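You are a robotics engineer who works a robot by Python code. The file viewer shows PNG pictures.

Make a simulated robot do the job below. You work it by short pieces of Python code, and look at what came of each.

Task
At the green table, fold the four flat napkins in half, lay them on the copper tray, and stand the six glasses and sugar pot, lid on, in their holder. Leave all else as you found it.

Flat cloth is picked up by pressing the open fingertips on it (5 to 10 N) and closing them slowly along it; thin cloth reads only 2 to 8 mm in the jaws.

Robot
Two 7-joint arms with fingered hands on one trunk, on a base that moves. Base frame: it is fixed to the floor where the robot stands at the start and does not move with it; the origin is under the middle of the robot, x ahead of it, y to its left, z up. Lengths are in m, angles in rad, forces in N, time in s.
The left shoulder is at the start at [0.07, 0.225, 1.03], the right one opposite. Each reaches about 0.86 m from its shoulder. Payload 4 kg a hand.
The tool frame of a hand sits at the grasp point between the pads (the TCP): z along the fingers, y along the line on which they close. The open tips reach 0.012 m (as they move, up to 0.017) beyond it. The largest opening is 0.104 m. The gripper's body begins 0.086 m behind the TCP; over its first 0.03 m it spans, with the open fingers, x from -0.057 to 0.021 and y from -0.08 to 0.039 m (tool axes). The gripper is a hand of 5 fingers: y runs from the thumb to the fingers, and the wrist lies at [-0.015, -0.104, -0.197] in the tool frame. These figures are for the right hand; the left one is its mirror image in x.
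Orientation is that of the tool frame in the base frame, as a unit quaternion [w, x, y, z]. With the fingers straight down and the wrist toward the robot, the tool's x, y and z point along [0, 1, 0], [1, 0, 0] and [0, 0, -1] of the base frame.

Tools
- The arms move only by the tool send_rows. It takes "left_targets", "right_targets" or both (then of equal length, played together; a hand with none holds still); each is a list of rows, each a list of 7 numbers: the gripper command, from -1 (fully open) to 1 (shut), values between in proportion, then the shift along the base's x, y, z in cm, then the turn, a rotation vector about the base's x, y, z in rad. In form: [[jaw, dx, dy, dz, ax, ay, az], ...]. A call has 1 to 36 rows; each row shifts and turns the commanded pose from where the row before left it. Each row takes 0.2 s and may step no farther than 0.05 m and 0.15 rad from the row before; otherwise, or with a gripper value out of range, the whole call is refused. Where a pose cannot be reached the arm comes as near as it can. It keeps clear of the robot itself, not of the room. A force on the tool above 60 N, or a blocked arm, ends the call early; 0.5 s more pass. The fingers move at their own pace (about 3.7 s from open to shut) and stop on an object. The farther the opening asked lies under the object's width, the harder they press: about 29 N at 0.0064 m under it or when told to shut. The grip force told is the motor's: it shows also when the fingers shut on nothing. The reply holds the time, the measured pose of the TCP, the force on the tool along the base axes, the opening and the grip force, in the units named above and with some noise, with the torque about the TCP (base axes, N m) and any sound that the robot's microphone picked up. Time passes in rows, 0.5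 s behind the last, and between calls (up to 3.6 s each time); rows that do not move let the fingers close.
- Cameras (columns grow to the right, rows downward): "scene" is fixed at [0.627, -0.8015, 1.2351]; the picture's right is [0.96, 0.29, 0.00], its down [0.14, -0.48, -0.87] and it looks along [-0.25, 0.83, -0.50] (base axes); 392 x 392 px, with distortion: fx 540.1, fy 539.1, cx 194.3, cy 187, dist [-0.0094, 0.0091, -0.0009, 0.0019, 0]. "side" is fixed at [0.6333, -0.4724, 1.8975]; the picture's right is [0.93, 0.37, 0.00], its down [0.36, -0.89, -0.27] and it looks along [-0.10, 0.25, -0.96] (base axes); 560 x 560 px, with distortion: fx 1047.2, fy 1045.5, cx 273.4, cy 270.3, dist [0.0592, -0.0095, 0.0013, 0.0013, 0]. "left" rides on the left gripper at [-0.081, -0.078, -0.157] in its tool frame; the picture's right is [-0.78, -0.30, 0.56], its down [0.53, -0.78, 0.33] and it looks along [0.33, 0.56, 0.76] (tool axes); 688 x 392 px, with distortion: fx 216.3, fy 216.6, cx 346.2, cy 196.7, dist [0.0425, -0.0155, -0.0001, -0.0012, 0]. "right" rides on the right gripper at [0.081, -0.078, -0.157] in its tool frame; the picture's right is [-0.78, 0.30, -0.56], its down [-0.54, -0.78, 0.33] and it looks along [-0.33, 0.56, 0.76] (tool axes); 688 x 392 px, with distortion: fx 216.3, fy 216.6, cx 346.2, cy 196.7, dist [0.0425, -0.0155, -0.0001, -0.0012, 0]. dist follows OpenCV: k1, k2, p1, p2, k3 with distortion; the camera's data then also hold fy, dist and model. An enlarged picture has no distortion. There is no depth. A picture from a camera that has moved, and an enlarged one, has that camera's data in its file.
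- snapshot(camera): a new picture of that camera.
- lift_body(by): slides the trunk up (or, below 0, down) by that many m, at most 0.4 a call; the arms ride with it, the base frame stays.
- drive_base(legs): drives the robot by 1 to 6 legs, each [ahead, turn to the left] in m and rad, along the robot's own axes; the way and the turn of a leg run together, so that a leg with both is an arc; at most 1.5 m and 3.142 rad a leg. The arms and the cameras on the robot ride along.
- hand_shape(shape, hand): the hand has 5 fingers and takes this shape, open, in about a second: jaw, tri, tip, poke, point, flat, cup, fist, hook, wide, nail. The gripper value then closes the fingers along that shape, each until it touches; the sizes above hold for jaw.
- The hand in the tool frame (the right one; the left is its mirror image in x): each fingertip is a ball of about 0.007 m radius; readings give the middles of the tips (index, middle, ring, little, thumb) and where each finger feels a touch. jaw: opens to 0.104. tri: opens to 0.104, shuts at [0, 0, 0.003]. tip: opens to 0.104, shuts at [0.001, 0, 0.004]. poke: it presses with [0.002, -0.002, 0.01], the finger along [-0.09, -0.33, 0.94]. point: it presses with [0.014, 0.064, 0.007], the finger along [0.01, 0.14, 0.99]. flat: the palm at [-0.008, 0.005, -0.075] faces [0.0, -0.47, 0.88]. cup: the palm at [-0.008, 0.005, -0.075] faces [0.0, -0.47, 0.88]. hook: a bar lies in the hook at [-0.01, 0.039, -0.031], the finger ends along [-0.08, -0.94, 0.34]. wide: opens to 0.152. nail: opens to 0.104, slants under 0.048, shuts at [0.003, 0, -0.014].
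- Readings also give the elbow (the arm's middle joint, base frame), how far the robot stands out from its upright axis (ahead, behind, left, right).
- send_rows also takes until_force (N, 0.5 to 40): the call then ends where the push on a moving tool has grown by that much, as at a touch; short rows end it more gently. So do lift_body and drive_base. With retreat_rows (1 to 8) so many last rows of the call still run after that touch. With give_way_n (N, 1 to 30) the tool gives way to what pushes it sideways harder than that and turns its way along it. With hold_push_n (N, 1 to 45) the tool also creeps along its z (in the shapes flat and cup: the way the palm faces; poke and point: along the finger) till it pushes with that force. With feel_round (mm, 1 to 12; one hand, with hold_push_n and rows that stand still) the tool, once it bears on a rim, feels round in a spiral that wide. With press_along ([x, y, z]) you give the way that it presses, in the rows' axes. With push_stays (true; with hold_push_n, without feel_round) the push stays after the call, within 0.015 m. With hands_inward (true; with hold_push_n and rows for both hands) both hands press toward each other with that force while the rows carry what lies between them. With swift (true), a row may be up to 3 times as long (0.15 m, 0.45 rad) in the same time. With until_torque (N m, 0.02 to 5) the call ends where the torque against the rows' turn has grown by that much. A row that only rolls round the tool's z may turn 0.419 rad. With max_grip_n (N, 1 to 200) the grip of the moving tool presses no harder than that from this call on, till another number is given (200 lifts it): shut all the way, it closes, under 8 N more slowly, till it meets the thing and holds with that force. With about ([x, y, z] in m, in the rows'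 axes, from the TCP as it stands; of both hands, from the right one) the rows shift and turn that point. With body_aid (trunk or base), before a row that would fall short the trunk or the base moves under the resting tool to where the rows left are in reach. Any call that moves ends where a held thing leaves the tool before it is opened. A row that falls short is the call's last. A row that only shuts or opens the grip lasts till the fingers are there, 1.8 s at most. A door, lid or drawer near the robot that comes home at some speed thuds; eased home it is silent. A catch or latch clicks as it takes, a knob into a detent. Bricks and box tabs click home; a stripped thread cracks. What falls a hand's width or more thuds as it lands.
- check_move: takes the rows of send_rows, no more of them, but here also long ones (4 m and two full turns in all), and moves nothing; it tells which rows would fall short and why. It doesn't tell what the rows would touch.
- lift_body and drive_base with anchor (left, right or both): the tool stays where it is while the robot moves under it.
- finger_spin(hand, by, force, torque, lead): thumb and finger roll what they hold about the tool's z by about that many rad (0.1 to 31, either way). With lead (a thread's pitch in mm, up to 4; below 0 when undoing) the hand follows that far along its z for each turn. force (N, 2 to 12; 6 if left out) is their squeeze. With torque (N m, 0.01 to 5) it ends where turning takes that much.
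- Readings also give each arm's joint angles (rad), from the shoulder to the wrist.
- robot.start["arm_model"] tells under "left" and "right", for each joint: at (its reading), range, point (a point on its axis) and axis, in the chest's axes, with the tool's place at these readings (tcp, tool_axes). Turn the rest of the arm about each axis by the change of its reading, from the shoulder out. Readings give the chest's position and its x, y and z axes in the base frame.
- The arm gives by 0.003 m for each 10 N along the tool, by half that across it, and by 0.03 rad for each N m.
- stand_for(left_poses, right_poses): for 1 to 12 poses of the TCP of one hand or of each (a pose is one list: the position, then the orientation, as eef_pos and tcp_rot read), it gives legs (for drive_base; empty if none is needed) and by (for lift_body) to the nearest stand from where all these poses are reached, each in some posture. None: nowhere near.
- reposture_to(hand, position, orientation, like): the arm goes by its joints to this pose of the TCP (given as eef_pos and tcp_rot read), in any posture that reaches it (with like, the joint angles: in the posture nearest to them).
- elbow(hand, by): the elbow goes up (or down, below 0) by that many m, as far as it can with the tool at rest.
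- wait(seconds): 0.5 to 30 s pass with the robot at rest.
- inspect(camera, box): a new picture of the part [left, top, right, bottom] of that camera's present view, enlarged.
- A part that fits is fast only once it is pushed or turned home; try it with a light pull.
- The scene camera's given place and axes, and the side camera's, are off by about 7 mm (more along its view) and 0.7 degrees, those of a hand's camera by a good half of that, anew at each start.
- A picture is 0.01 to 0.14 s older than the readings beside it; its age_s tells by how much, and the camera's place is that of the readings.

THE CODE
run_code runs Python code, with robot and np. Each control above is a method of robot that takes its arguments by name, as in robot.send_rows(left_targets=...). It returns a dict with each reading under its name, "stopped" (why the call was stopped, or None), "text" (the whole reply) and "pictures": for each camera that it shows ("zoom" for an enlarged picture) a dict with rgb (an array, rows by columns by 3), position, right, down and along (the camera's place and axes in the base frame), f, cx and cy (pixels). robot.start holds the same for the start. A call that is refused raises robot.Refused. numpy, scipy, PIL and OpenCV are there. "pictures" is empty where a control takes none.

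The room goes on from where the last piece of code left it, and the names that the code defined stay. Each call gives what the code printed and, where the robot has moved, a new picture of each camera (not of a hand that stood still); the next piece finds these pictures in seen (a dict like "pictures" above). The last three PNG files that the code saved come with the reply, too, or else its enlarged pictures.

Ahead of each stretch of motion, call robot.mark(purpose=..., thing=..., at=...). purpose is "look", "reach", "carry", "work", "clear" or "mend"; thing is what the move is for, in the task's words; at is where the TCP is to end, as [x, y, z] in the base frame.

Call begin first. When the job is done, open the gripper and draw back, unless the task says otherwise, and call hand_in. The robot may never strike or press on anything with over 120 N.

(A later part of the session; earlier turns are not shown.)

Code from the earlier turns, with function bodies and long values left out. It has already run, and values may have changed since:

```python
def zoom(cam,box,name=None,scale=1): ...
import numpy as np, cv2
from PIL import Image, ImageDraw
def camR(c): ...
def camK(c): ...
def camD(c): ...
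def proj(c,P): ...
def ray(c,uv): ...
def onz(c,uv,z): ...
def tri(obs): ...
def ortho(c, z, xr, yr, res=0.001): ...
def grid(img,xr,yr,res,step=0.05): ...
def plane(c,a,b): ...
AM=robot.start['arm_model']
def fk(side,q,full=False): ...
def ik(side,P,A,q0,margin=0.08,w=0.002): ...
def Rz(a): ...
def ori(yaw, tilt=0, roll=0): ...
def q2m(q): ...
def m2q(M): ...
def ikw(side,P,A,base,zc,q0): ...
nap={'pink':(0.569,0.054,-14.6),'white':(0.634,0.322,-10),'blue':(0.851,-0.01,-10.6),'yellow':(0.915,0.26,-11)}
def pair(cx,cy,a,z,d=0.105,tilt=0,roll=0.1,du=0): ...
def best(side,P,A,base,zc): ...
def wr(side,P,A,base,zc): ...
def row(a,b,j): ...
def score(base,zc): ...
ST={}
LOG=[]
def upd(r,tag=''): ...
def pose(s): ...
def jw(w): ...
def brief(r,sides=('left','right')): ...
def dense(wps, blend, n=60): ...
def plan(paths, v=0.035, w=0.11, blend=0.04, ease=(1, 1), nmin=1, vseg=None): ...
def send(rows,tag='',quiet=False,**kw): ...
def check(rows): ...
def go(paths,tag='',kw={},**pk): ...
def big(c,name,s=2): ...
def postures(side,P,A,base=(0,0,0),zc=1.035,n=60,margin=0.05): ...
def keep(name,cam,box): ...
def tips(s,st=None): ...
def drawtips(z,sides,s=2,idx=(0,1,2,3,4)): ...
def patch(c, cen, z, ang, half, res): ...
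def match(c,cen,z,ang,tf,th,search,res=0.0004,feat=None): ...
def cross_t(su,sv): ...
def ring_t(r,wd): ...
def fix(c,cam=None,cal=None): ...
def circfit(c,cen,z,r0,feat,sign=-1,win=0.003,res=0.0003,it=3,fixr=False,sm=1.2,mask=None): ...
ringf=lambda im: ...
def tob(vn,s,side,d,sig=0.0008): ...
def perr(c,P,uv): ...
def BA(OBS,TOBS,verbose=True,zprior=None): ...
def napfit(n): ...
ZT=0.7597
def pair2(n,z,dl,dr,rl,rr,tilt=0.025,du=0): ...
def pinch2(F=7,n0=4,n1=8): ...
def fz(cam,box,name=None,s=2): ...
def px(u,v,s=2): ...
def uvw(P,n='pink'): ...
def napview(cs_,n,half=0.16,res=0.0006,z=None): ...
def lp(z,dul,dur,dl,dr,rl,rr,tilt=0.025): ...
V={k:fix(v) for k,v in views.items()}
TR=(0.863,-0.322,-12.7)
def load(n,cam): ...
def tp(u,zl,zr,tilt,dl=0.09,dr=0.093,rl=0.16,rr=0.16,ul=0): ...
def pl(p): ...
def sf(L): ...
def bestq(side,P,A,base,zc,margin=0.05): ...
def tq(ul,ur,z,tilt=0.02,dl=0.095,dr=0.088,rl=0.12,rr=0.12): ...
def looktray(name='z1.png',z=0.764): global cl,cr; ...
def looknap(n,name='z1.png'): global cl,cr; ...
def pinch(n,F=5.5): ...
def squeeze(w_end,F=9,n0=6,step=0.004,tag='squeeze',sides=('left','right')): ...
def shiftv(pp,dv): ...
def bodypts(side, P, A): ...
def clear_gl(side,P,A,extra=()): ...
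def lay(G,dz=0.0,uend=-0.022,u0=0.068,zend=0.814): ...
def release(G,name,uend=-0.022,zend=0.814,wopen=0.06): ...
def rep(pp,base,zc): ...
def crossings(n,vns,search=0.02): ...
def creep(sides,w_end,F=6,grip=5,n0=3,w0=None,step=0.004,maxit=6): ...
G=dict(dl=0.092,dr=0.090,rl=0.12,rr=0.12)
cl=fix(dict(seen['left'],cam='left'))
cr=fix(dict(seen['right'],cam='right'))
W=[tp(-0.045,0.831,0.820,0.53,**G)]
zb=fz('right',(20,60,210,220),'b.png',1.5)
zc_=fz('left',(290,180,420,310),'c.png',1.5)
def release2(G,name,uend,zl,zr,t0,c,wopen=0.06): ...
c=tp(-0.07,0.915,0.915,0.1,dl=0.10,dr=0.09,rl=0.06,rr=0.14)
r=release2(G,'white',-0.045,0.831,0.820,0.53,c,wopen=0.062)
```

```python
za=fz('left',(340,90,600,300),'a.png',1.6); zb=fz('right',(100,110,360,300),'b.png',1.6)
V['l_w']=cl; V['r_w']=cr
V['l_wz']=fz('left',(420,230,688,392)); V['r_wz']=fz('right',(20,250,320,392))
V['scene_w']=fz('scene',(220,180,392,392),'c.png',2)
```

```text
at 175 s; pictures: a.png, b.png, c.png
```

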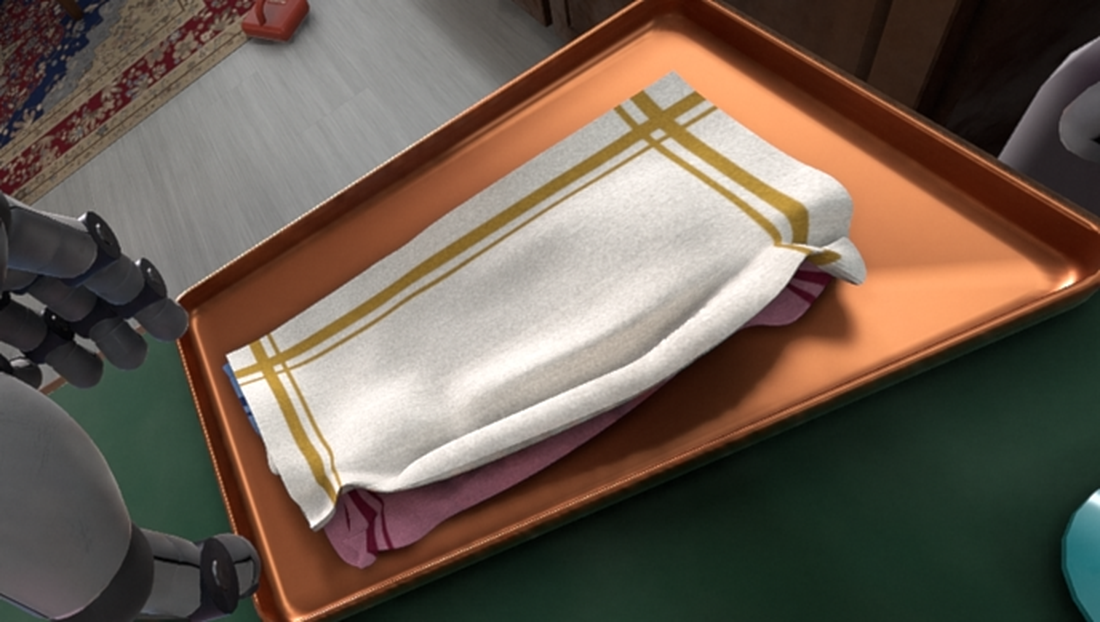

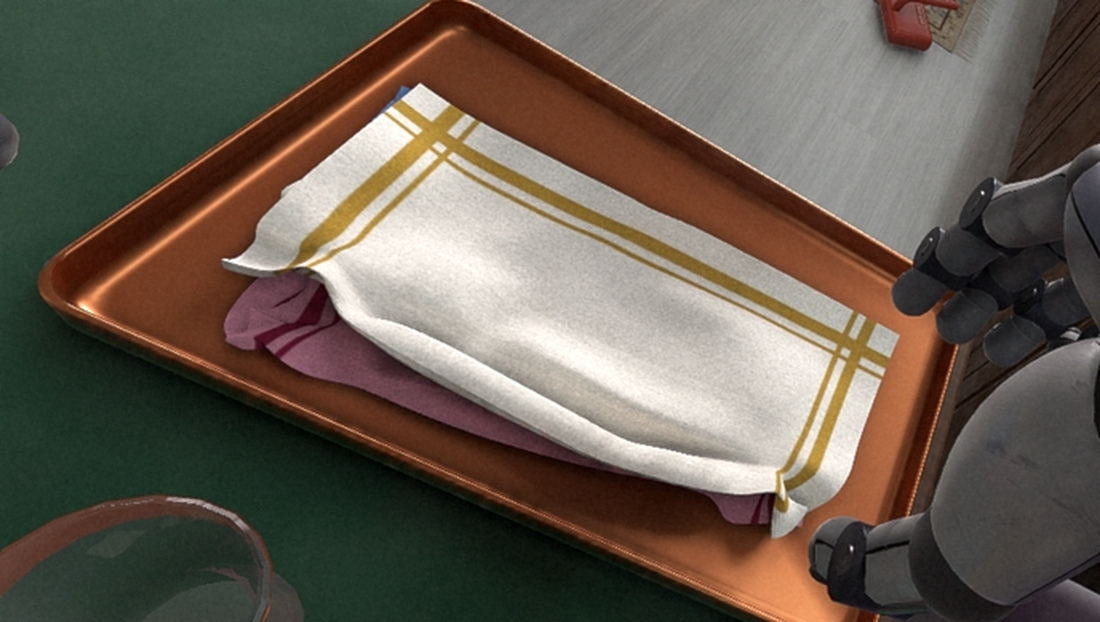

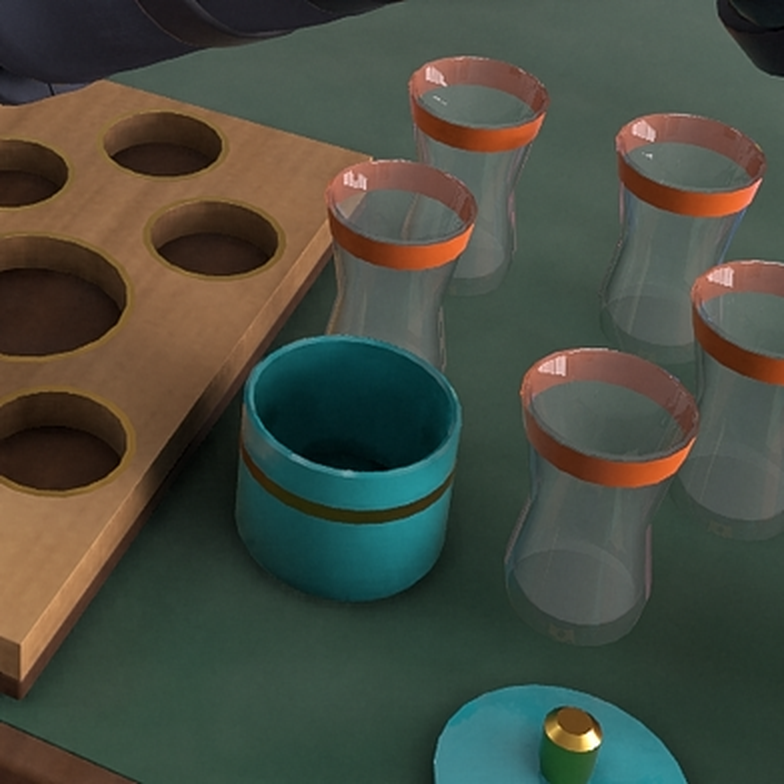

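```python
qs={s:np.array(ST[s+'_joint angles']) for s in('left','right')}
Y=pair2('yellow',0.772,0.09,0.094,0.04,0.09,tilt=0.025)
print({s:np.round(Y[s][0],4) for s in Y})
for h in(-0.02,0.03,0.08,0.13,0.18):
    print(h,[ (zc,rep(Y,(0.1535,0.0697,h),zc)) for zc in(1.08,1.04,1.0,0.97)])
for s in Y: print(s,[np.round(p,3) for p,_ in bodypts(s,*Y[s])])
```

```text
{'left': array([0.9252, 0.3412, 0.772 ]), 'right': array([0.8815, 0.1624, 0.772 ])}
-0.02 [(1.08, '0.614/0 0.642/4'), (1.04, '0.609/0 0.636/0'), (1.0, '0.605/0 0.633/0'), (0.97, '0.605/0 0.632/0')]
0.03 [(1.08, '0.625/0 0.630/0'), (1.04, '0.619/0 0.625/0'), (1.0, '0.616/0 0.621/0'), (0.97, '0.615/0 0.621/0')]
0.08 [(1.08, '0.636/0 0.619/0'), (1.04, '0.630/0 0.613/0'), (1.0, '0.627/0 0.610/0'), (0.97, '0.626/0 0.609/0')]
0.13 [(1.08, '0.646/4 0.608/0'), (1.04, '0.641/0 0.601/0'), (1.0, '0.638/0 0.598/0'), (0.97, '0.637/0 0.597/0')]
0.18 [(1.08, '0.658/14 0.596/0'), (1.04, '0.652/9 0.590/0'), (1.0, '0.649/6 0.586/0'), (0.97, '0.648/6 0.586/0')]
left [array([0.825, 0.389, 0.966]), array([0.859, 0.379, 0.919]), array([0.819, 0.286, 0.941]), array([0.827, 0.336, 0.946]), array([0.883, 0.372, 0.885]), array([0.88 , 0.355, 0.846]), array([0.904, 0.392, 0.87 ])]
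right [array([0.768, 0.157, 0.964]), array([0.803, 0.152, 0.918]), array([0.811, 0.252, 0.945]), array([0.794, 0.203, 0.947]), array([0.829, 0.149, 0.884]), array([0.834, 0.167, 0.846]), array([0.838, 0.123, 0.867])]
at 175 s; pictures: none, as the robot has not moved
```

```python
robot.mark(purpose='reach',thing='yellow napkin',at=[float(x) for x in Y['right'][0]])
r=upd(robot.drive_base(legs=[[0,0.433]]),'drive'); brief(r)
looknap('yellow','z1.png')
V['l_y']=cl; V['r_y']=cr
print(crossings('yellow',['l_y','r_y']),nap['yellow'])
```

```text
t 176.9 stopped: None
  left [0.8721, 0.0965, 0.9145] [0.055, 0.627, 0.776, 0.018] F [0.8, 0.2, 0.4] w 0.0629 g 0.1
  right [0.913, -0.0909, 0.9148] [-0.026, 0.618, 0.782, 0.082] F [-1.0, -0.7, 0.7] w 0.0617 g 0.1
  > robot x, y, heading: [0.1507, 0.0692, 0.038]
  > stops so far: 1
  -1 -1 l_y [0.7731 0.175 ] 0.97
  -1 1 l_y [0.8247 0.3861] 0.93
  1 -1 l_y [0.984  0.1237] 0.95
  1 -1 r_y [0.9835 0.1225] 0.96
yellow [ 0.9042  0.2545 -0.2413  0.1085] 0.00028195895623150946
(np.float64(0.9042335780917029), np.float64(0.25449812324899157), np.float64(-13.826440092283342)) (np.float64(0.9038517777707425), np.float64(0.2537614214753333), np.float64(-13.73133254789103))
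at 177 s; pictures: scene, right, left, side, z1.png
```

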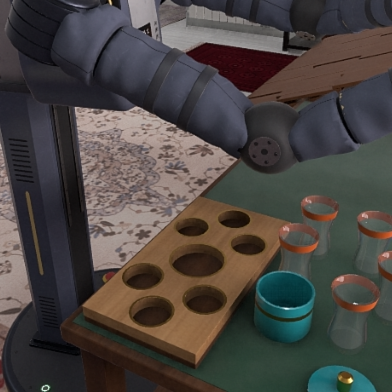

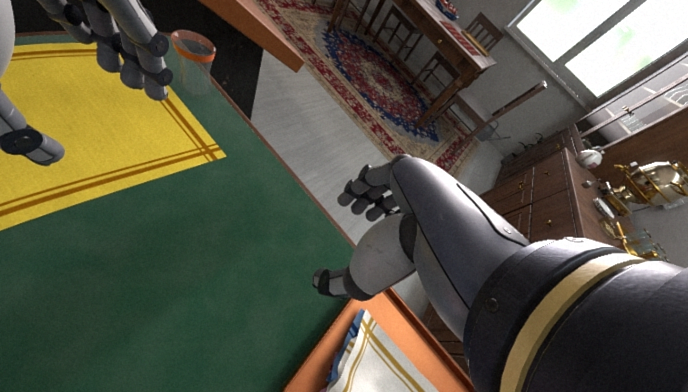

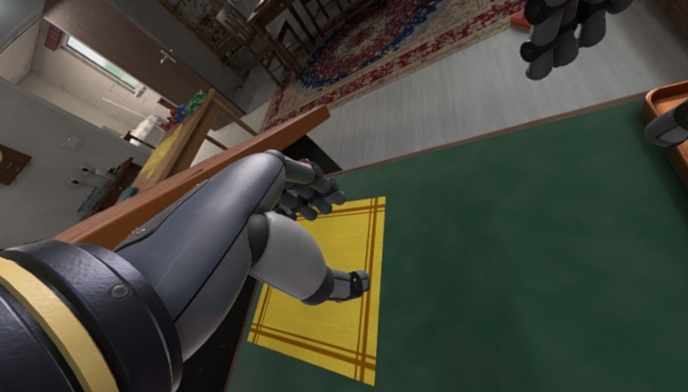

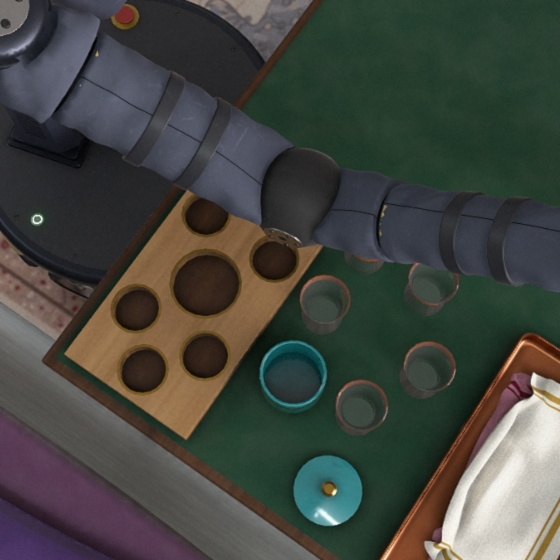

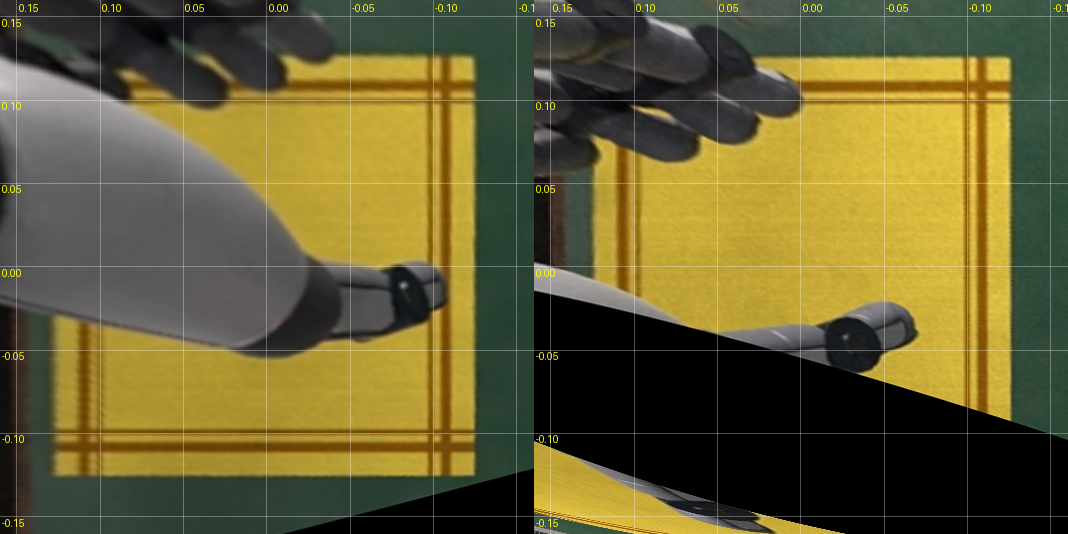

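```python
nap['yellow']=(0.9041,0.2542,-13.8)
GY=dict(dl=0.089,dr=0.095,rl=0.04,rr=0.085)
Y=pair2('yellow',0.7755,**GY,tilt=0.025)
Y1=shiftv(pair2('yellow',0.805,**GY,tilt=0.03),-0.03)
j=jw(0.062)
robot.mark(purpose='reach',thing='yellow napkin',at=[float(x) for x in Y['right'][0]])
r=go({s:[Y1[s]+(j,),Y[s]+(j,)] for s in Y},'yellow_down',vseg=[0.03,0.012],w=0.09,blend=0.025)
print(r['left_elbow'],r['right_elbow'],r['chest position'])
for s in Y: print(s,uvw(tips(s),'yellow'))
```

```text
CHECK: right hand would fall short: row 1, 2, 3, 4, 5, 6, 7, 8, 9, 10 (row 1: joint 5, 7 at its end (1 is at the shoulder); short by 0.01 m and 0.017 rad; another posture of the arm reaches the last pose; with body_aid the robot looks for a place from which the rows are in reach)
left fingertips at the last pose, as now bent (base frame): [[0.961, 0.326, 0.773], [0.965, 0.342, 0.772], [0.969, 0.358, 0.776], [0.975, 0.373, 0.787], [0.887, 0.35, 0.771]]
right fingertips at the last pose, as now bent (base frame): [[0.92, 0.158, 0.773], [0.916, 0.142, 0.771], [0.911, 0.125, 0.774], [0.911, 0.11, 0.784], [0.843, 0.171, 0.771]]
Traceback (most recent call last):
  File "code95", line 7, in <module>
    r=go({s:[Y1[s]+(j,),Y[s]+(j,)] for s in Y},'yellow_down',vseg=[0.03,0.012],w=0.09,blend=0.025)
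RuntimeError: not in reach
at 177 s; pictures: scene, side
```

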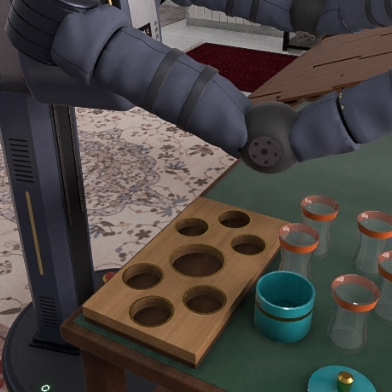

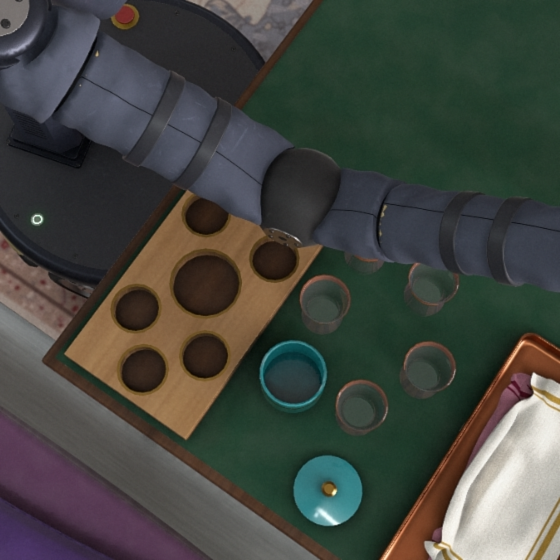

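```python
np.set_printoptions(precision=3,suppress=True,linewidth=160)
print(np.array(AM['right']['range']).T, np.array(AM['left']['range']).T)
print(ST['right_joint angles'],ST['left_joint angles'],ST['right_elbow'],ST['left_elbow'])
for tag,r_ in LOG[-22:]: print(tag,r_.get('right_joint angles'),r_.get('right_elbow'))
```

```text
[[-1.152 -0.401 -2.566  0.035 -2.862 -2.007 -3.002]
 [ 2.967  2.566  2.566  2.513  2.862  2.007  3.002]] [[-1.152 -0.401 -2.566  0.035 -2.862 -2.007 -3.002]
 [ 2.967  2.566  2.566  2.513  2.862  2.007  3.002]]
[1.089, 0.052, 0.019, 1.054, -2.857, 1.436, 3.011] [1.311, 0.031, -0.998, 1.075, 0.443, -1.456, 0.997] [0.532, -0.158, 0.941] [0.534, 0.304, 1.001]
blueR4 [1.395, -0.253, -1.592, 0.661, 0.904, -1.019, 1.065] [0.455, -0.24, 1.02]
blueL [1.353, -0.115, -1.524, 0.829, 0.906, -0.911, 1.141] [0.449, -0.285, 1.006]
blueL1 [1.353, -0.115, -1.524, 0.829, 0.906, -0.911, 1.14] [0.449, -0.285, 1.006]
blueL2 [1.353, -0.115, -1.524, 0.827, 0.906, -0.911, 1.14] [0.449, -0.285, 1.006]
lift [1.388, -0.089, -1.525, 0.913, 0.864, -0.962, 1.189] [0.449, -0.294, 1.016]
hover [1.15, 0.346, -1.122, 0.86, -0.623, -0.195, 1.82] [0.375, -0.421, 0.953]
lay [1.295, 0.569, -1.637, 1.225, -0.012, -0.415, 1.707] [0.339, -0.478, 0.996]
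release [1.864, 0.485, -2.117, 1.229, 1.508, -0.637, 0.81] [0.358, -0.462, 1.153]
drive [1.861, 0.485, -2.115, 1.229, 1.504, -0.637, 0.813] [0.576, -0.215, 1.152]
white_down [1.698, -0.03, -2.044, 1.744, 1.03, -1.447, 2.318] [0.58, -0.045, 1.109]
white1 [1.691, -0.03, -2.044, 1.74, 1.026, -1.443, 2.318] [0.58, -0.045, 1.106]
ease [1.651, -0.016, -1.997, 1.751, 0.993, -1.499, 2.302] [0.582, -0.049, 1.093]
creep [1.642, -0.016, -1.998, 1.747, 0.984, -1.499, 2.302] [0.583, -0.049, 1.091]
creep [1.641, -0.017, -2.0, 1.744, 0.981, -1.501, 2.3] [0.582, -0.048, 1.09]
shut [1.639, -0.017, -1.998, 1.744, 0.979, -1.501, 2.302] [0.582, -0.048, 1.089]
lift [1.991, 0.169, -1.765, 2.014, 1.155, -1.698, 2.225] [0.567, -0.113, 1.206]
drive [1.99, 0.169, -1.763, 2.014, 1.155, -1.698, 2.225] [0.394, -0.314, 1.205]
hover [1.026, 0.016, 0.054, 0.546, -1.206, 0.335, 1.25] [0.397, -0.282, 0.921]
lay [0.768, 0.215, -0.264, 1.119, -2.58, 0.62, 3.025] [0.325, -0.316, 0.855]
lay [0.731, 0.18, -0.178, 1.199, -2.639, 0.735, 3.004] [0.322, -0.305, 0.846]
release [1.091, 0.051, 0.019, 1.052, -2.859, 1.438, 3.012] [0.401, -0.296, 0.941]
drive [1.089, 0.052, 0.019, 1.054, -2.857, 1.436, 3.011] [0.532, -0.158, 0.941]
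at 177 s; pictures: none, as the robot has not moved
```

```python
base=tuple(ST['robot x, y, heading']); zc=ST['chest position'][2]
Y=pair2('yellow',0.772,**GY,tilt=0.025)
ps=postures('right',*Y['right'],base=base,zc=zc,n=80)
for e,q,el,m in ps: 
    if q[5]<0: print(q,el,round(m,2))
```

```text
[ 1.171 -0.321 -0.734  0.496  0.046 -1.148  1.027] [ 0.515 -0.025  0.969] 0.08
[ 1.176 -0.321 -0.746  0.489  0.058 -1.145  1.03 ] [ 0.515 -0.025  0.971] 0.08
[ 1.177 -0.321 -0.748  0.487  0.061 -1.144  1.031] [ 0.515 -0.025  0.971] 0.08
[ 1.178 -0.321 -0.75   0.486  0.063 -1.144  1.032] [ 0.515 -0.025  0.971] 0.08
[ 1.178 -0.321 -0.751  0.486  0.064 -1.144  1.032] [ 0.515 -0.025  0.971] 0.08
[ 1.18  -0.321 -0.754  0.484  0.067 -1.143  1.033] [ 0.515 -0.025  0.971] 0.08
[ 1.18  -0.321 -0.757  0.483  0.069 -1.143  1.034] [ 0.516 -0.025  0.972] 0.08
[ 1.181 -0.321 -0.758  0.482  0.071 -1.142  1.034] [ 0.516 -0.024  0.972] 0.08
[ 1.181 -0.321 -0.76   0.482  0.073 -1.142  1.035] [ 0.516 -0.025  0.972] 0.08
[ 1.182 -0.321 -0.759  0.481  0.071 -1.142  1.034] [ 0.516 -0.024  0.972] 0.08
[ 1.182 -0.321 -0.759  0.481  0.072 -1.142  1.034] [ 0.516 -0.024  0.972] 0.08
[ 1.208 -0.299 -0.894  0.481  0.197 -1.137  1.074] [ 0.52  -0.03   0.977] 0.1
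[ 1.213 -0.294 -0.919  0.482  0.221 -1.136  1.081] [ 0.52  -0.031  0.978] 0.11
[ 1.292 -0.256 -1.26   0.48   0.541 -1.101  1.175] [ 0.529 -0.039  0.995] 0.15
[ 1.314 -0.249 -1.35   0.481  0.626 -1.088  1.197] [ 0.531 -0.041  1.   ] 0.15
[ 1.315 -0.251 -1.349  0.478  0.626 -1.088  1.196] [ 0.531 -0.041  1.   ] 0.15
[ 1.327 -0.245 -1.402  0.484  0.674 -1.081  1.211] [ 0.532 -0.042  1.003] 0.16
[ 1.385 -0.244 -1.623  0.479  0.886 -1.038  1.257] [ 0.535 -0.042  1.016] 0.16
[ 1.412 -0.246 -1.73   0.482  0.988 -1.015  1.278] [ 0.536 -0.041  1.023] 0.16
[ 1.473 -0.265 -1.976  0.478  1.231 -0.956  1.312] [ 0.536 -0.037  1.037] 0.14
[ 1.474 -0.265 -1.979  0.479  1.233 -0.956  1.312] [ 0.536 -0.037  1.038] 0.14
[ 1.545 -0.307 -2.299  0.481  1.56  -0.872  1.332] [ 0.534 -0.027  1.054] 0.09
[ 1.553 -0.313 -2.338  0.482  1.6   -0.861  1.333] [ 0.534 -0.026  1.056] 0.09
at 177 s; pictures: none, as the robot has not moved
```

```python
def trace(side,q0,q1,n=12,base=None,zc=None):
    base=base or tuple(ST['robot x, y, heading']); zc=zc or ST['chest position'][2]; R=Rz(base[2]); o=np.array([base[0],base[1],zc])
    for t in np.linspace(0,1,n+1):
        q=q0+(q1-q0)*t; P,A,pts,_=fk(side,q,True); P=R@P+o; A=R@A
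        print(round(t,2),'tcp',P,'z',A[:,2],'cam',bodypts(side,P,A)[2][0],'el',R@pts[3]+o,'wr',R@pts[5]+o)
Yh=shiftv(pair2('yellow',0.83,**GY,tilt=0.03),-0.03)
q0=np.array(ST['right_joint angles']); q1,e=ikw('right',*Yh['right'],base,zc,[1.33,-0.2,-1.3,0.6,0.6,-1.1,1.2]); print(q1,e,Yh['right'][0])
trace('right',q0,q1)
```

```text
[ 1.355 -0.067 -1.293  0.818  0.623 -1.281  1.221] 1.4348328463915001e-05 [0.875 0.133 0.83 ]
0.0 tcp [ 0.912 -0.093  0.91 ] z [ 0.062  0.161 -0.985] cam [ 0.798 -0.056  1.08 ] el [ 0.531 -0.159  0.941] wr [ 0.802 -0.162  1.092]
0.08 tcp [ 0.934 -0.012  0.956] z [ 0.253  0.298 -0.921] cam [ 0.777 -0.024  1.092] el [ 0.534 -0.153  0.947] wr [ 0.804 -0.127  1.098]
0.17 tcp [0.939 0.06  1.008] z [ 0.388  0.467 -0.794] cam [0.761 0.004 1.101] el [ 0.536 -0.148  0.954] wr [ 0.804 -0.093  1.101]
0.25 tcp [0.934 0.116 1.06 ] z [ 0.47   0.622 -0.627] cam [0.75  0.032 1.108] el [ 0.539 -0.142  0.96 ] wr [ 0.803 -0.061  1.102]
0.33 tcp [0.929 0.153 1.106] z [ 0.522  0.726 -0.448] cam [0.744 0.06  1.115] el [ 0.541 -0.137  0.966] wr [ 0.8  -0.03  1.1 ]
0.42 tcp [0.931 0.173 1.137] z [ 0.571  0.765 -0.299] cam [0.742 0.088 1.122] el [ 0.542 -0.131  0.972] wr [ 0.796 -0.001  1.096]
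0.5 tcp [0.942 0.18  1.149] z [ 0.632  0.745 -0.215] cam [0.746 0.115 1.129] el [ 0.544 -0.126  0.978] wr [0.791 0.026 1.09 ]
0.58 tcp [0.959 0.18  1.136] z [ 0.696  0.682 -0.223] cam [0.755 0.14  1.132] el [ 0.545 -0.121  0.984] wr [0.785 0.05  1.082]
0.67 tcp [0.975 0.176 1.098] z [ 0.734  0.594 -0.329] cam [0.77  0.163 1.127] el [ 0.546 -0.116  0.989] wr [0.779 0.072 1.072]
0.75 tcp [0.981 0.17  1.039] z [ 0.707  0.487 -0.512] cam [0.787 0.183 1.111] el [ 0.547 -0.112  0.995] wr [0.774 0.09  1.061]
0.83 tcp [0.969 0.162 0.966] z [ 0.584  0.366 -0.725] cam [0.802 0.201 1.083] el [ 0.548 -0.107  1.   ] wr [0.769 0.106 1.048]
0.92 tcp [0.933 0.15  0.892] z [ 0.357  0.227 -0.906] cam [0.809 0.215 1.045] el [ 0.548 -0.103  1.005] wr [0.764 0.118 1.035]
1.0 tcp [0.875 0.133 0.83 ] z [ 0.049  0.075 -0.996] cam [0.803 0.224 1.002] el [ 0.549 -0.099  1.011] wr [0.76  0.128 1.022]
at 177 s; pictures: none, as the robot has not moved
```

```python
Y=pair2('yellow',0.7755,**GY,tilt=0.025)
robot.mark(purpose='reach',thing='yellow napkin',at=[float(x) for x in Y['left'][0]])
r=go({'left':[Y1['left']+(j,),Y['left']+(j,)]},'yellow_L',vseg=[0.032,0.012],w=0.09,blend=0.025)
print(r['left_elbow'],r['left_joint angles'],r['chest position'])
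assert not r['stopped'] and np.linalg.norm(r['left_contact_force'])<6
Yh=shiftv(pair2('yellow',0.825,**GY,tilt=0.03),-0.015)
q1,e=ikw('right',*Yh['right'],base,zc,[1.33,-0.2,-1.3,0.6,0.6,-1.1,1.2])
robot.mark(purpose='reach',thing='yellow napkin',at=[float(x) for x in Y['right'][0]])
r=upd(robot.reposture_to(hand='right',position=[float(x) for x in Yh['right'][0]],orientation=m2q(Yh['right'][1]),like=[float(x) for x in q1]),'reposture'); brief(r); print(r['right_joint angles'],r['right_elbow'])
assert not r['stopped']
r=go({'right':[Y['right']+(j,)]},'yellow_R',v=0.014,w=0.09)
for s in Y: print(s,uvw(tips(s),'yellow'))
```

```text
t 180.2 stopped: None
  left [0.9248, 0.3398, 0.7755] [0.024, 0.786, 0.618, -0.005] F [-0.1, -0.6, -1.4] w 0.0629 g 0.1
  > left joints allow a turn about the tool's z of: [0.175, -1.047]
  > robot x, y, heading: [0.1507, 0.0692, 0.039]
  > stops so far: 1
  err left [-0.5 -0.8  0. ] [ 0.001 -0.007  0.003]
[0.512, 0.393, 0.973] [1.201, 0.298, -0.782, 0.553, 0.997, -0.925, -0.218] [0.1515, 0.0704, 1.0806]
t 185.6 stopped: None
  left [0.9247, 0.3402, 0.7756] [0.024, 0.786, 0.618, -0.005] F [-0.2, -0.6, -1.1] w 0.0629 g 0.0
  right [0.8782, 0.1472, 0.8259] [-0.014, 0.787, 0.616, 0.041] F [0.2, 0.6, 0.8] w 0.0619 g 0.0
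  > robot x, y, heading: [0.1507, 0.0692, 0.039]
  > stops so far: 1
[1.449, -0.115, -1.557, 0.717, 0.853, -1.173, 1.295] [0.551, -0.081, 1.038]
t 187.3 stopped: None
  right [0.8811, 0.1621, 0.7746] [-0.019, 0.784, 0.619, 0.041] F [-0.9, -0.6, 1.7] w 0.0619 g 0.0
  > right joints allow a turn about the tool's z of: [0.0, -1.047]
  > robot x, y, heading: [0.1507, 0.0692, 0.038]
  > stops so far: 1
  err right [-0.3  0.2 -0.9] [0.004 0.003 0.006]
left [[ 0.038  0.082  0.014]
 [ 0.038  0.099  0.013]
 [ 0.039  0.115  0.017]
 [ 0.041  0.131  0.027]
 [-0.04   0.088  0.011]]
right [[ 0.038 -0.089  0.012]
 [ 0.037 -0.105  0.011]
 [ 0.038 -0.122  0.013]
 [ 0.041 -0.139  0.025]
 [-0.039 -0.095  0.011]]
at 187 s; pictures: scene, right, left, side
```

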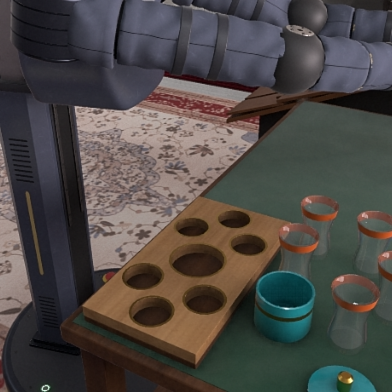

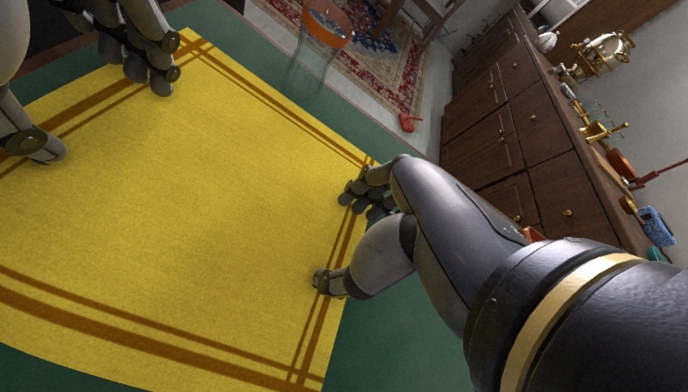

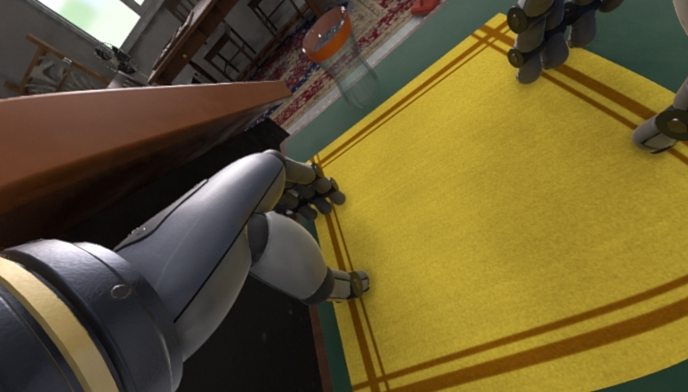

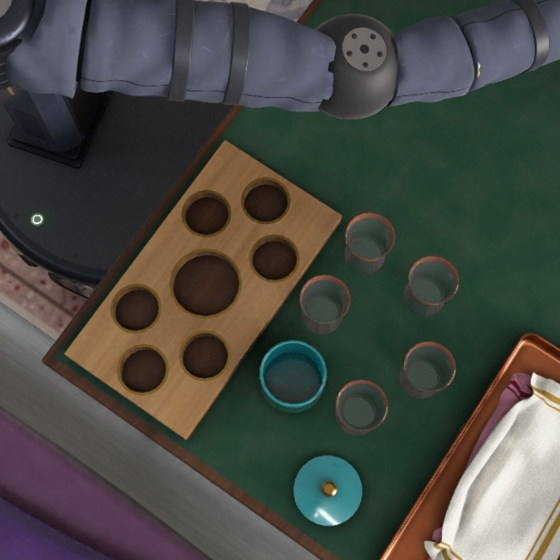

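```python
V['l_g6']=fz('left',(270,0,420,120)); V['r_g6']=fz('right',(250,0,400,110))
robot.mark(purpose='work',thing='yellow napkin',at=[float(x) for x in Y['right'][0]])
r=creep(('left','right'),0.034,n0=5,w0={'left':0.062,'right':0.062})
for s in Y: print(s,uvw(tips(s),'yellow'))
looknap('yellow','z1.png')
za=fz('left',(480,10,688,190),'a.png',1.5); zb=fz('right',(0,10,208,190),'b.png',1.5)
```

```text
creep 190.8 stopped in row 15 (right hand):  [(0.036, 5.2, 0.6), (0.0379, 4.9, 3.7)]
creep 193.0 None [(0.0336, 0.0, 6.8), (0.0314, 1.2, 6.8)]
left [[ 0.024  0.081  0.01 ]
 [ 0.024  0.098  0.008]
 [ 0.025  0.115  0.012]
 [ 0.027  0.131  0.025]
 [-0.024  0.087  0.01 ]]
right [[ 0.02  -0.087  0.01 ]
 [ 0.025 -0.105  0.009]
 [ 0.017 -0.122  0.009]
 [ 0.019 -0.137  0.021]
 [-0.02  -0.094  0.01 ]]
at 193 s; pictures: scene, right, left, side, z1.png, a.png, b.png
```

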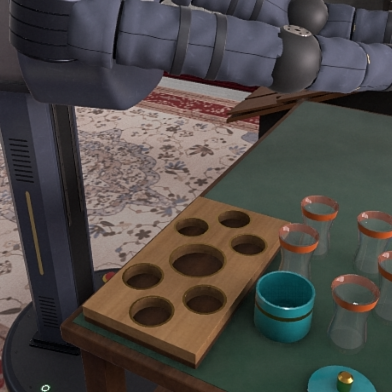

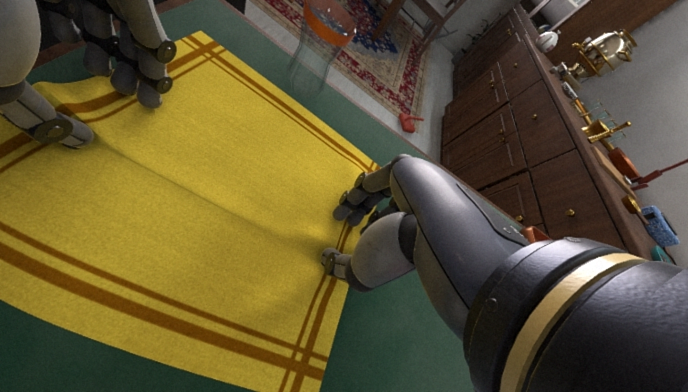

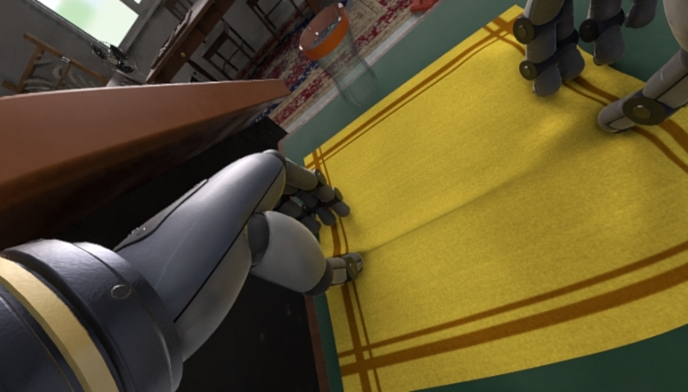

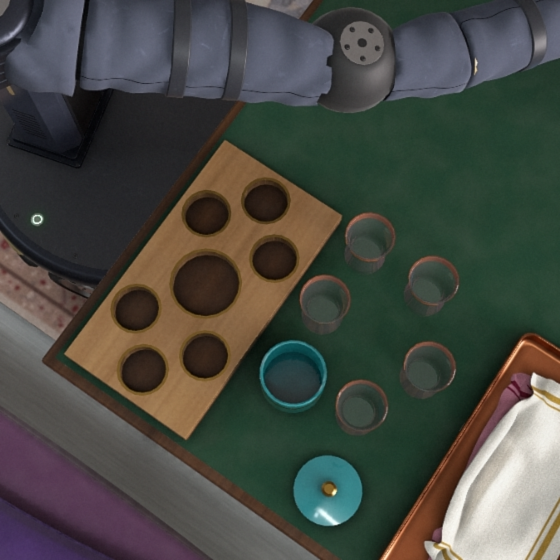

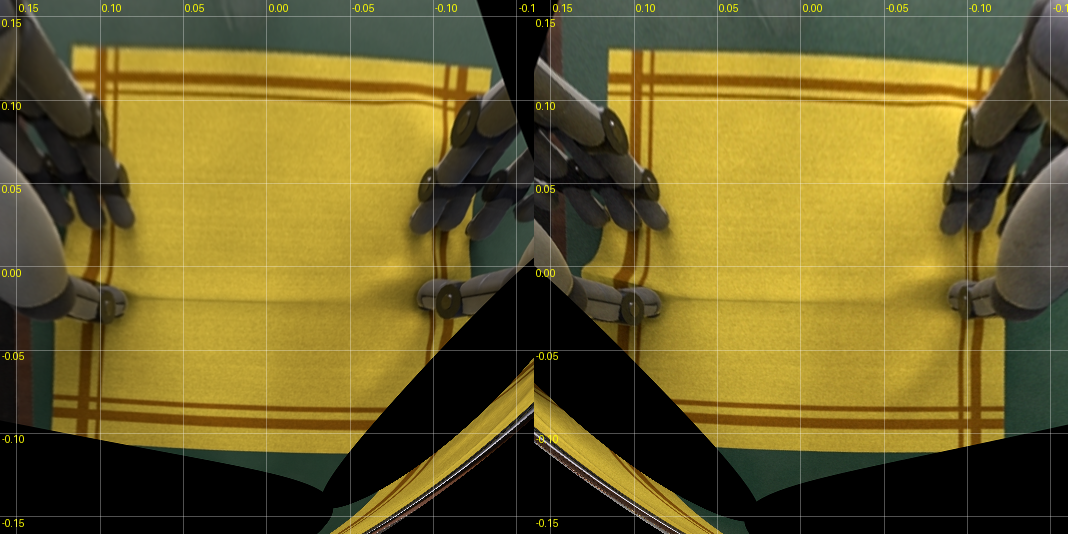

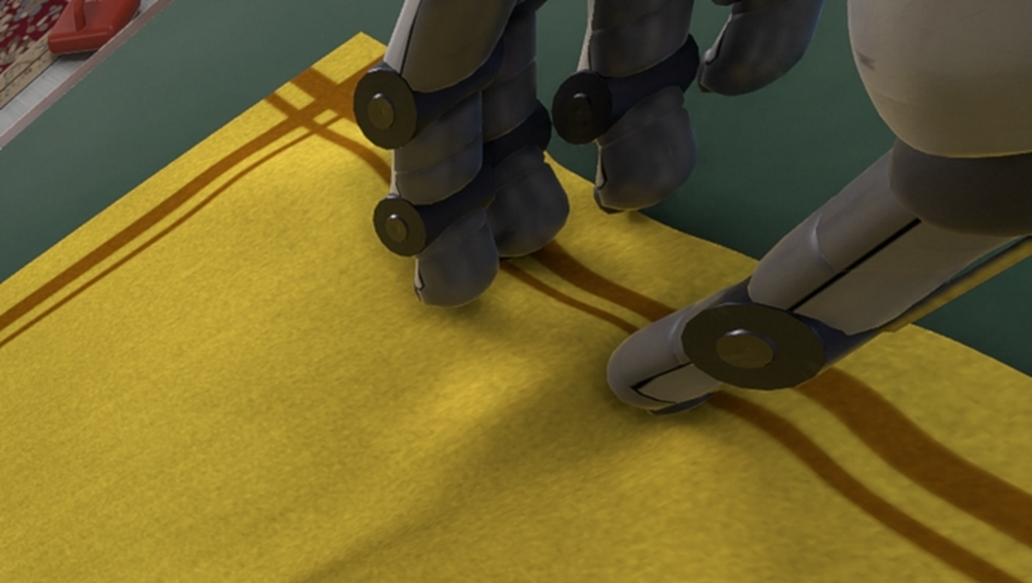

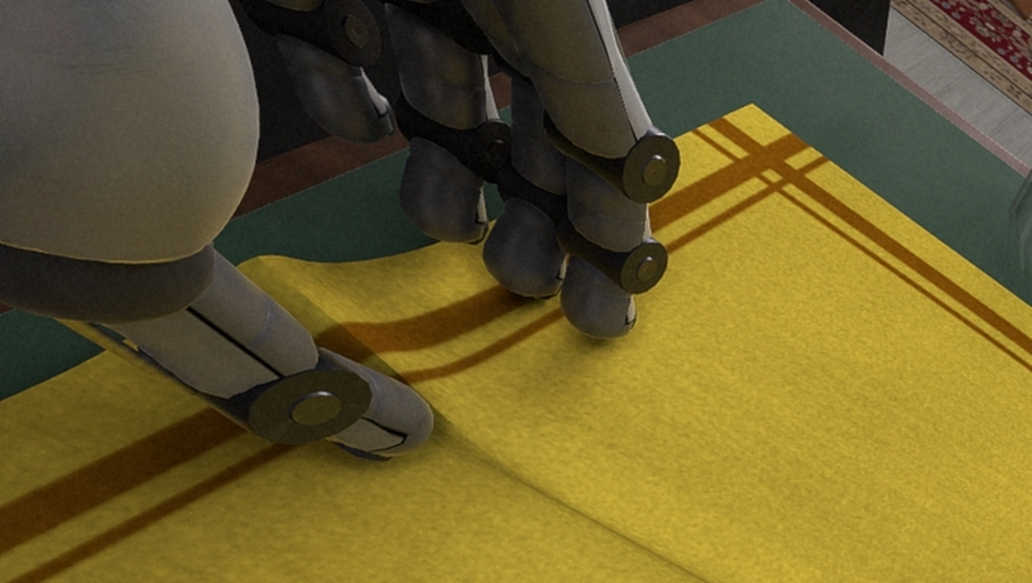

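```python
def onv(c,uv,n,v):
    cx,cy,an=nap[n]; nn=Rz(np.radians(an))[:,1]; d=ray(c,uv); p=np.array(c['position'])
    t=(v-(p-[cx,cy,0])@nn)/(d@nn); return uvw(p+d*t[:,None],n)
print(onv(zb,[px(*p,s=1.5) for p in[(60,372),(105,350),(245,262),(270,256),(330,263),(400,255),(440,242)]],'yellow',0.122))
print(onv(zb,[px(*p,s=1.5) for p in[(150,465),(225,425),(325,340),(350,338),(410,335),(500,305)]],'yellow',0.105))
print(onv(za,[px(*p,s=1.5) for p in[(640,212),(700,240),(750,262),(915,325),(1020,370)]],'yellow',-0.123))
zc_=fz('left',(300,170,420,310),'a.png',1.5); zd=fz('right',(268,170,388,310),'b.png',1.5)
print([ (k,ST[k]) for k in ST if 'touch' in k])
for tag,r_ in LOG[-24:]:
    if tag in('white1','ease','creep','shut','white_down'): print(tag,r_['left_gripper_width'],r_['right_gripper_width'],r_['left_grip_force'],r_['right_grip_force'],r_['left_contact_force'],r_['right_contact_force'])
```

```text
[[-0.042  0.122  0.005]
 [-0.035  0.122  0.005]
 [-0.009  0.122  0.01 ]
 [-0.005  0.122  0.009]
 [ 0.003  0.122  0.002]
 [ 0.017  0.122 -0.003]
 [ 0.026  0.122 -0.005]]
[[-0.049  0.105  0.001]
 [-0.036  0.105  0.   ]
 [-0.015  0.105  0.007]
 [-0.011  0.105  0.004]
 [-0.001  0.105 -0.002]
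 [ 0.021  0.105 -0.008]]
[[ 0.017 -0.123 -0.002]
 [ 0.004 -0.123 -0.002]
 [-0.006 -0.123 -0.002]
 [-0.032 -0.123  0.   ]
 [-0.045 -0.123  0.001]]
[('right_touch', [None, [-0.0154, 0.0213, 0.0114], None, None, None]), ('left_touch', [None, None, None, None, [-0.0032, -0.0283, 0.0119]])]
white_down 0.0576 0.0564 0.0 0.1 [1.4, 1.2, -0.5] [1.0, -1.5, 2.1]
white1 0.0516 0.0415 0.0 1.9 [1.0, 0.6, 2.1] [-0.2, -1.3, 4.8]
ease 0.053 0.0643 0.1 0.1 [0.5, -0.8, 2.4] [0.1, -0.4, 1.1]
creep 0.0286 0.0269 1.6 1.4 [0.9, 0.5, 4.8] [1.2, 0.9, 5.5]
creep 0.019 0.0202 4.9 5.5 [3.3, -0.6, 5.5] [1.2, -0.5, 3.6]
shut 0.0084 0.0094 13.5 13.8 [2.1, 0.5, 5.7] [1.3, 0.0, 6.2]
creep 0.036 0.0379 5.2 4.9 [-0.7, -0.2, 0.6] [0.0, -1.0, 3.7]
creep 0.0336 0.0314 0.0 1.2 [-0.2, 0.2, 6.8] [1.2, -1.0, 6.8]
at 193 s; pictures: a.png, b.png
```

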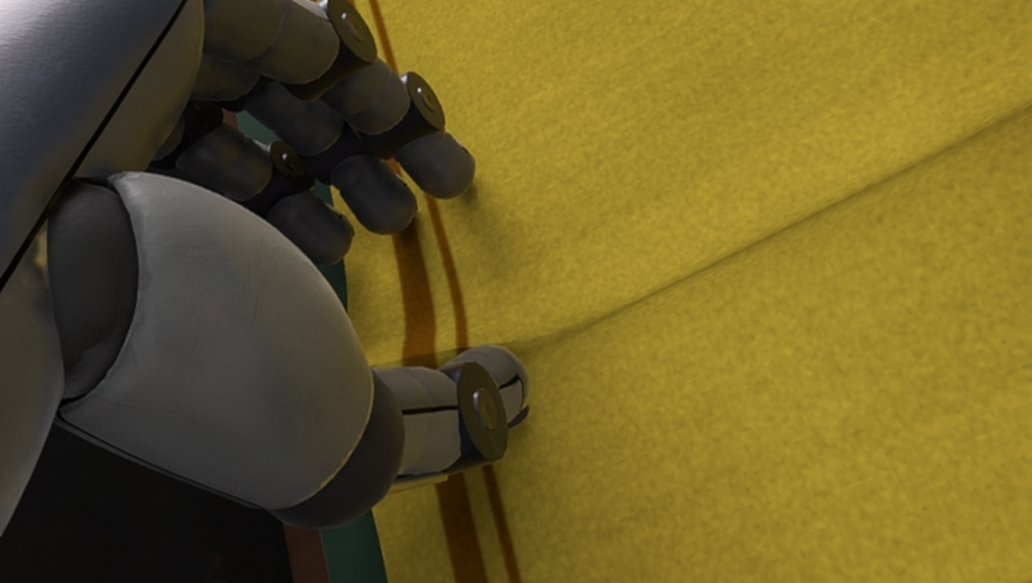

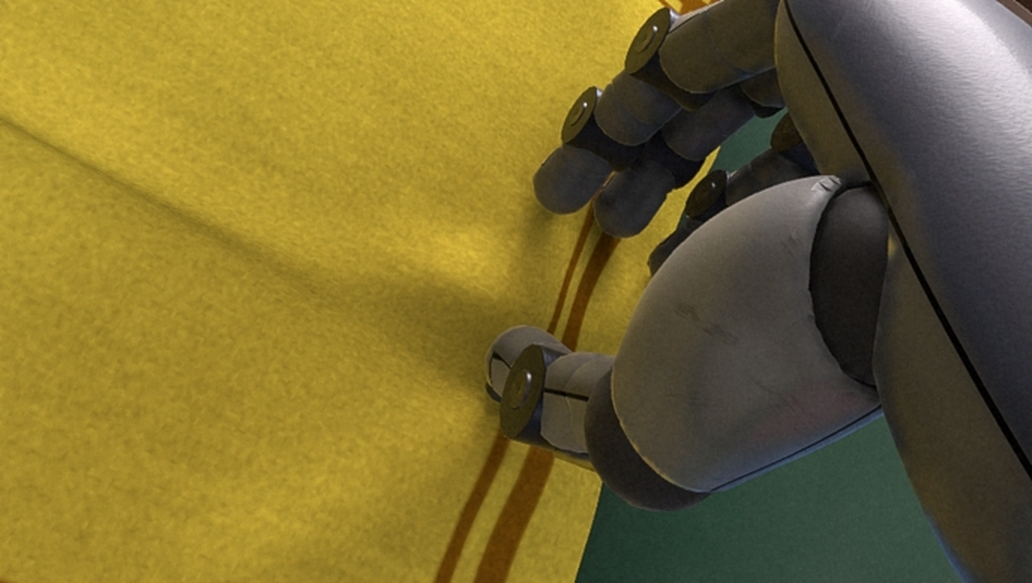

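```python
zr1=fz('left',(470,0,688,200)); zr2=fz('right',(270,150,400,392))
zl1=fz('right',(0,20,230,300)); zl2=fz('left',(280,140,420,392))
def stripe_height(ca,cb,n,vlo,vhi,us):
    # for each u: thick stripe's v on planes z=0 and z=0.02 in both views -> height
    cx,cy,an=nap[n]; R=Rz(np.radians(an)); out=[]
    vs=np.arange(vlo,vhi,0.0002)
    for u in us:
        res=[]
        for z in np.arange(-0.004,0.026,0.002):
            P=np.c_[np.full(vs.size,u),vs,np.full(vs.size,z)]@R.T+[cx,cy,ZT]; pr=[]
            for c in(ca,cb):
                uv=proj(c,P); im=c['rgb'].astype('f4'); 
                g=cv2.remap(im,uv[:,0].astype('f4')[None],uv[:,1].astype('f4')[None],cv2.INTER_LINEAR)[0]
                br=((g[:,1]/(g[:,0]+1)<0.68)&(g[:,2]/(g[:,0]+1)<0.3)&(g[:,0]>40)).astype('f4')
                k=np.convolve(br,np.ones(26)/26,'same'); 
                pr.append(vs[k>k.max()-0.02].mean() if k.max()>0.85 else np.nan)
            res.append((z,pr[0]-pr[1],pr[0]))
        res=np.array(res); ok=np.isfinite(res[:,1])&(abs(res[:,1])<0.004)
        if ok.sum()>=3:
            a=np.polyfit(res[ok,0],res[ok,1],1); z0=-a[1]/a[0]; out.append((u,np.interp(z0,res[ok,0],res[ok,2]),z0))
    return np.round(np.array(out),4)
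np.set_printoptions(precision=4)
print(stripe_height(cl,cr,'yellow',-0.13,-0.085,np.arange(-0.085,0.11,0.007)))
print(stripe_height(zr1,zr2,'yellow',-0.13,-0.085,np.arange(-0.085,0.11,0.005)))
print(stripe_height(zl1,zl2,'yellow',0.08,0.13,np.arange(-0.085,0.11,0.005)))
Image.fromarray(np.vstack([zr1['rgb'],zr2['rgb']])).save('a.png') if zr1['rgb'].shape[1]==zr2['rgb'].shape[1] else None
```

```text
[[-0.043  -0.1047  0.0058]
 [-0.036  -0.1087  0.0079]]
[[-0.06   -0.105   0.0003]
 [-0.055  -0.1048  0.0007]
 [-0.05   -0.1046  0.0017]
 [-0.045  -0.1044  0.0037]
 [-0.04   -0.1046  0.0052]
 [-0.035  -0.1046  0.0057]
 [ 0.1    -0.0963  0.0085]]
[[-0.065   0.1102 -0.0124]
 [-0.06    0.1105 -0.0078]
 [-0.055   0.1102 -0.0084]
 [-0.05    0.11   -0.0073]
 [-0.045   0.1097 -0.0075]
 [-0.04    0.1094 -0.0063]
 [-0.015   0.0971  0.0115]
 [-0.01    0.1025  0.0064]
 [-0.005   0.1049  0.0009]
 [ 0.      0.106  -0.0032]
 [ 0.005   0.1054 -0.0044]
 [ 0.01    0.1048 -0.0056]
 [ 0.015   0.1041 -0.0051]
 [ 0.09    0.0884  0.0234]
 [ 0.095   0.0899  0.023 ]
 [ 0.1     0.0977  0.0032]
 [ 0.105   0.1008 -0.003 ]]
at 193 s; pictures: a.png
```

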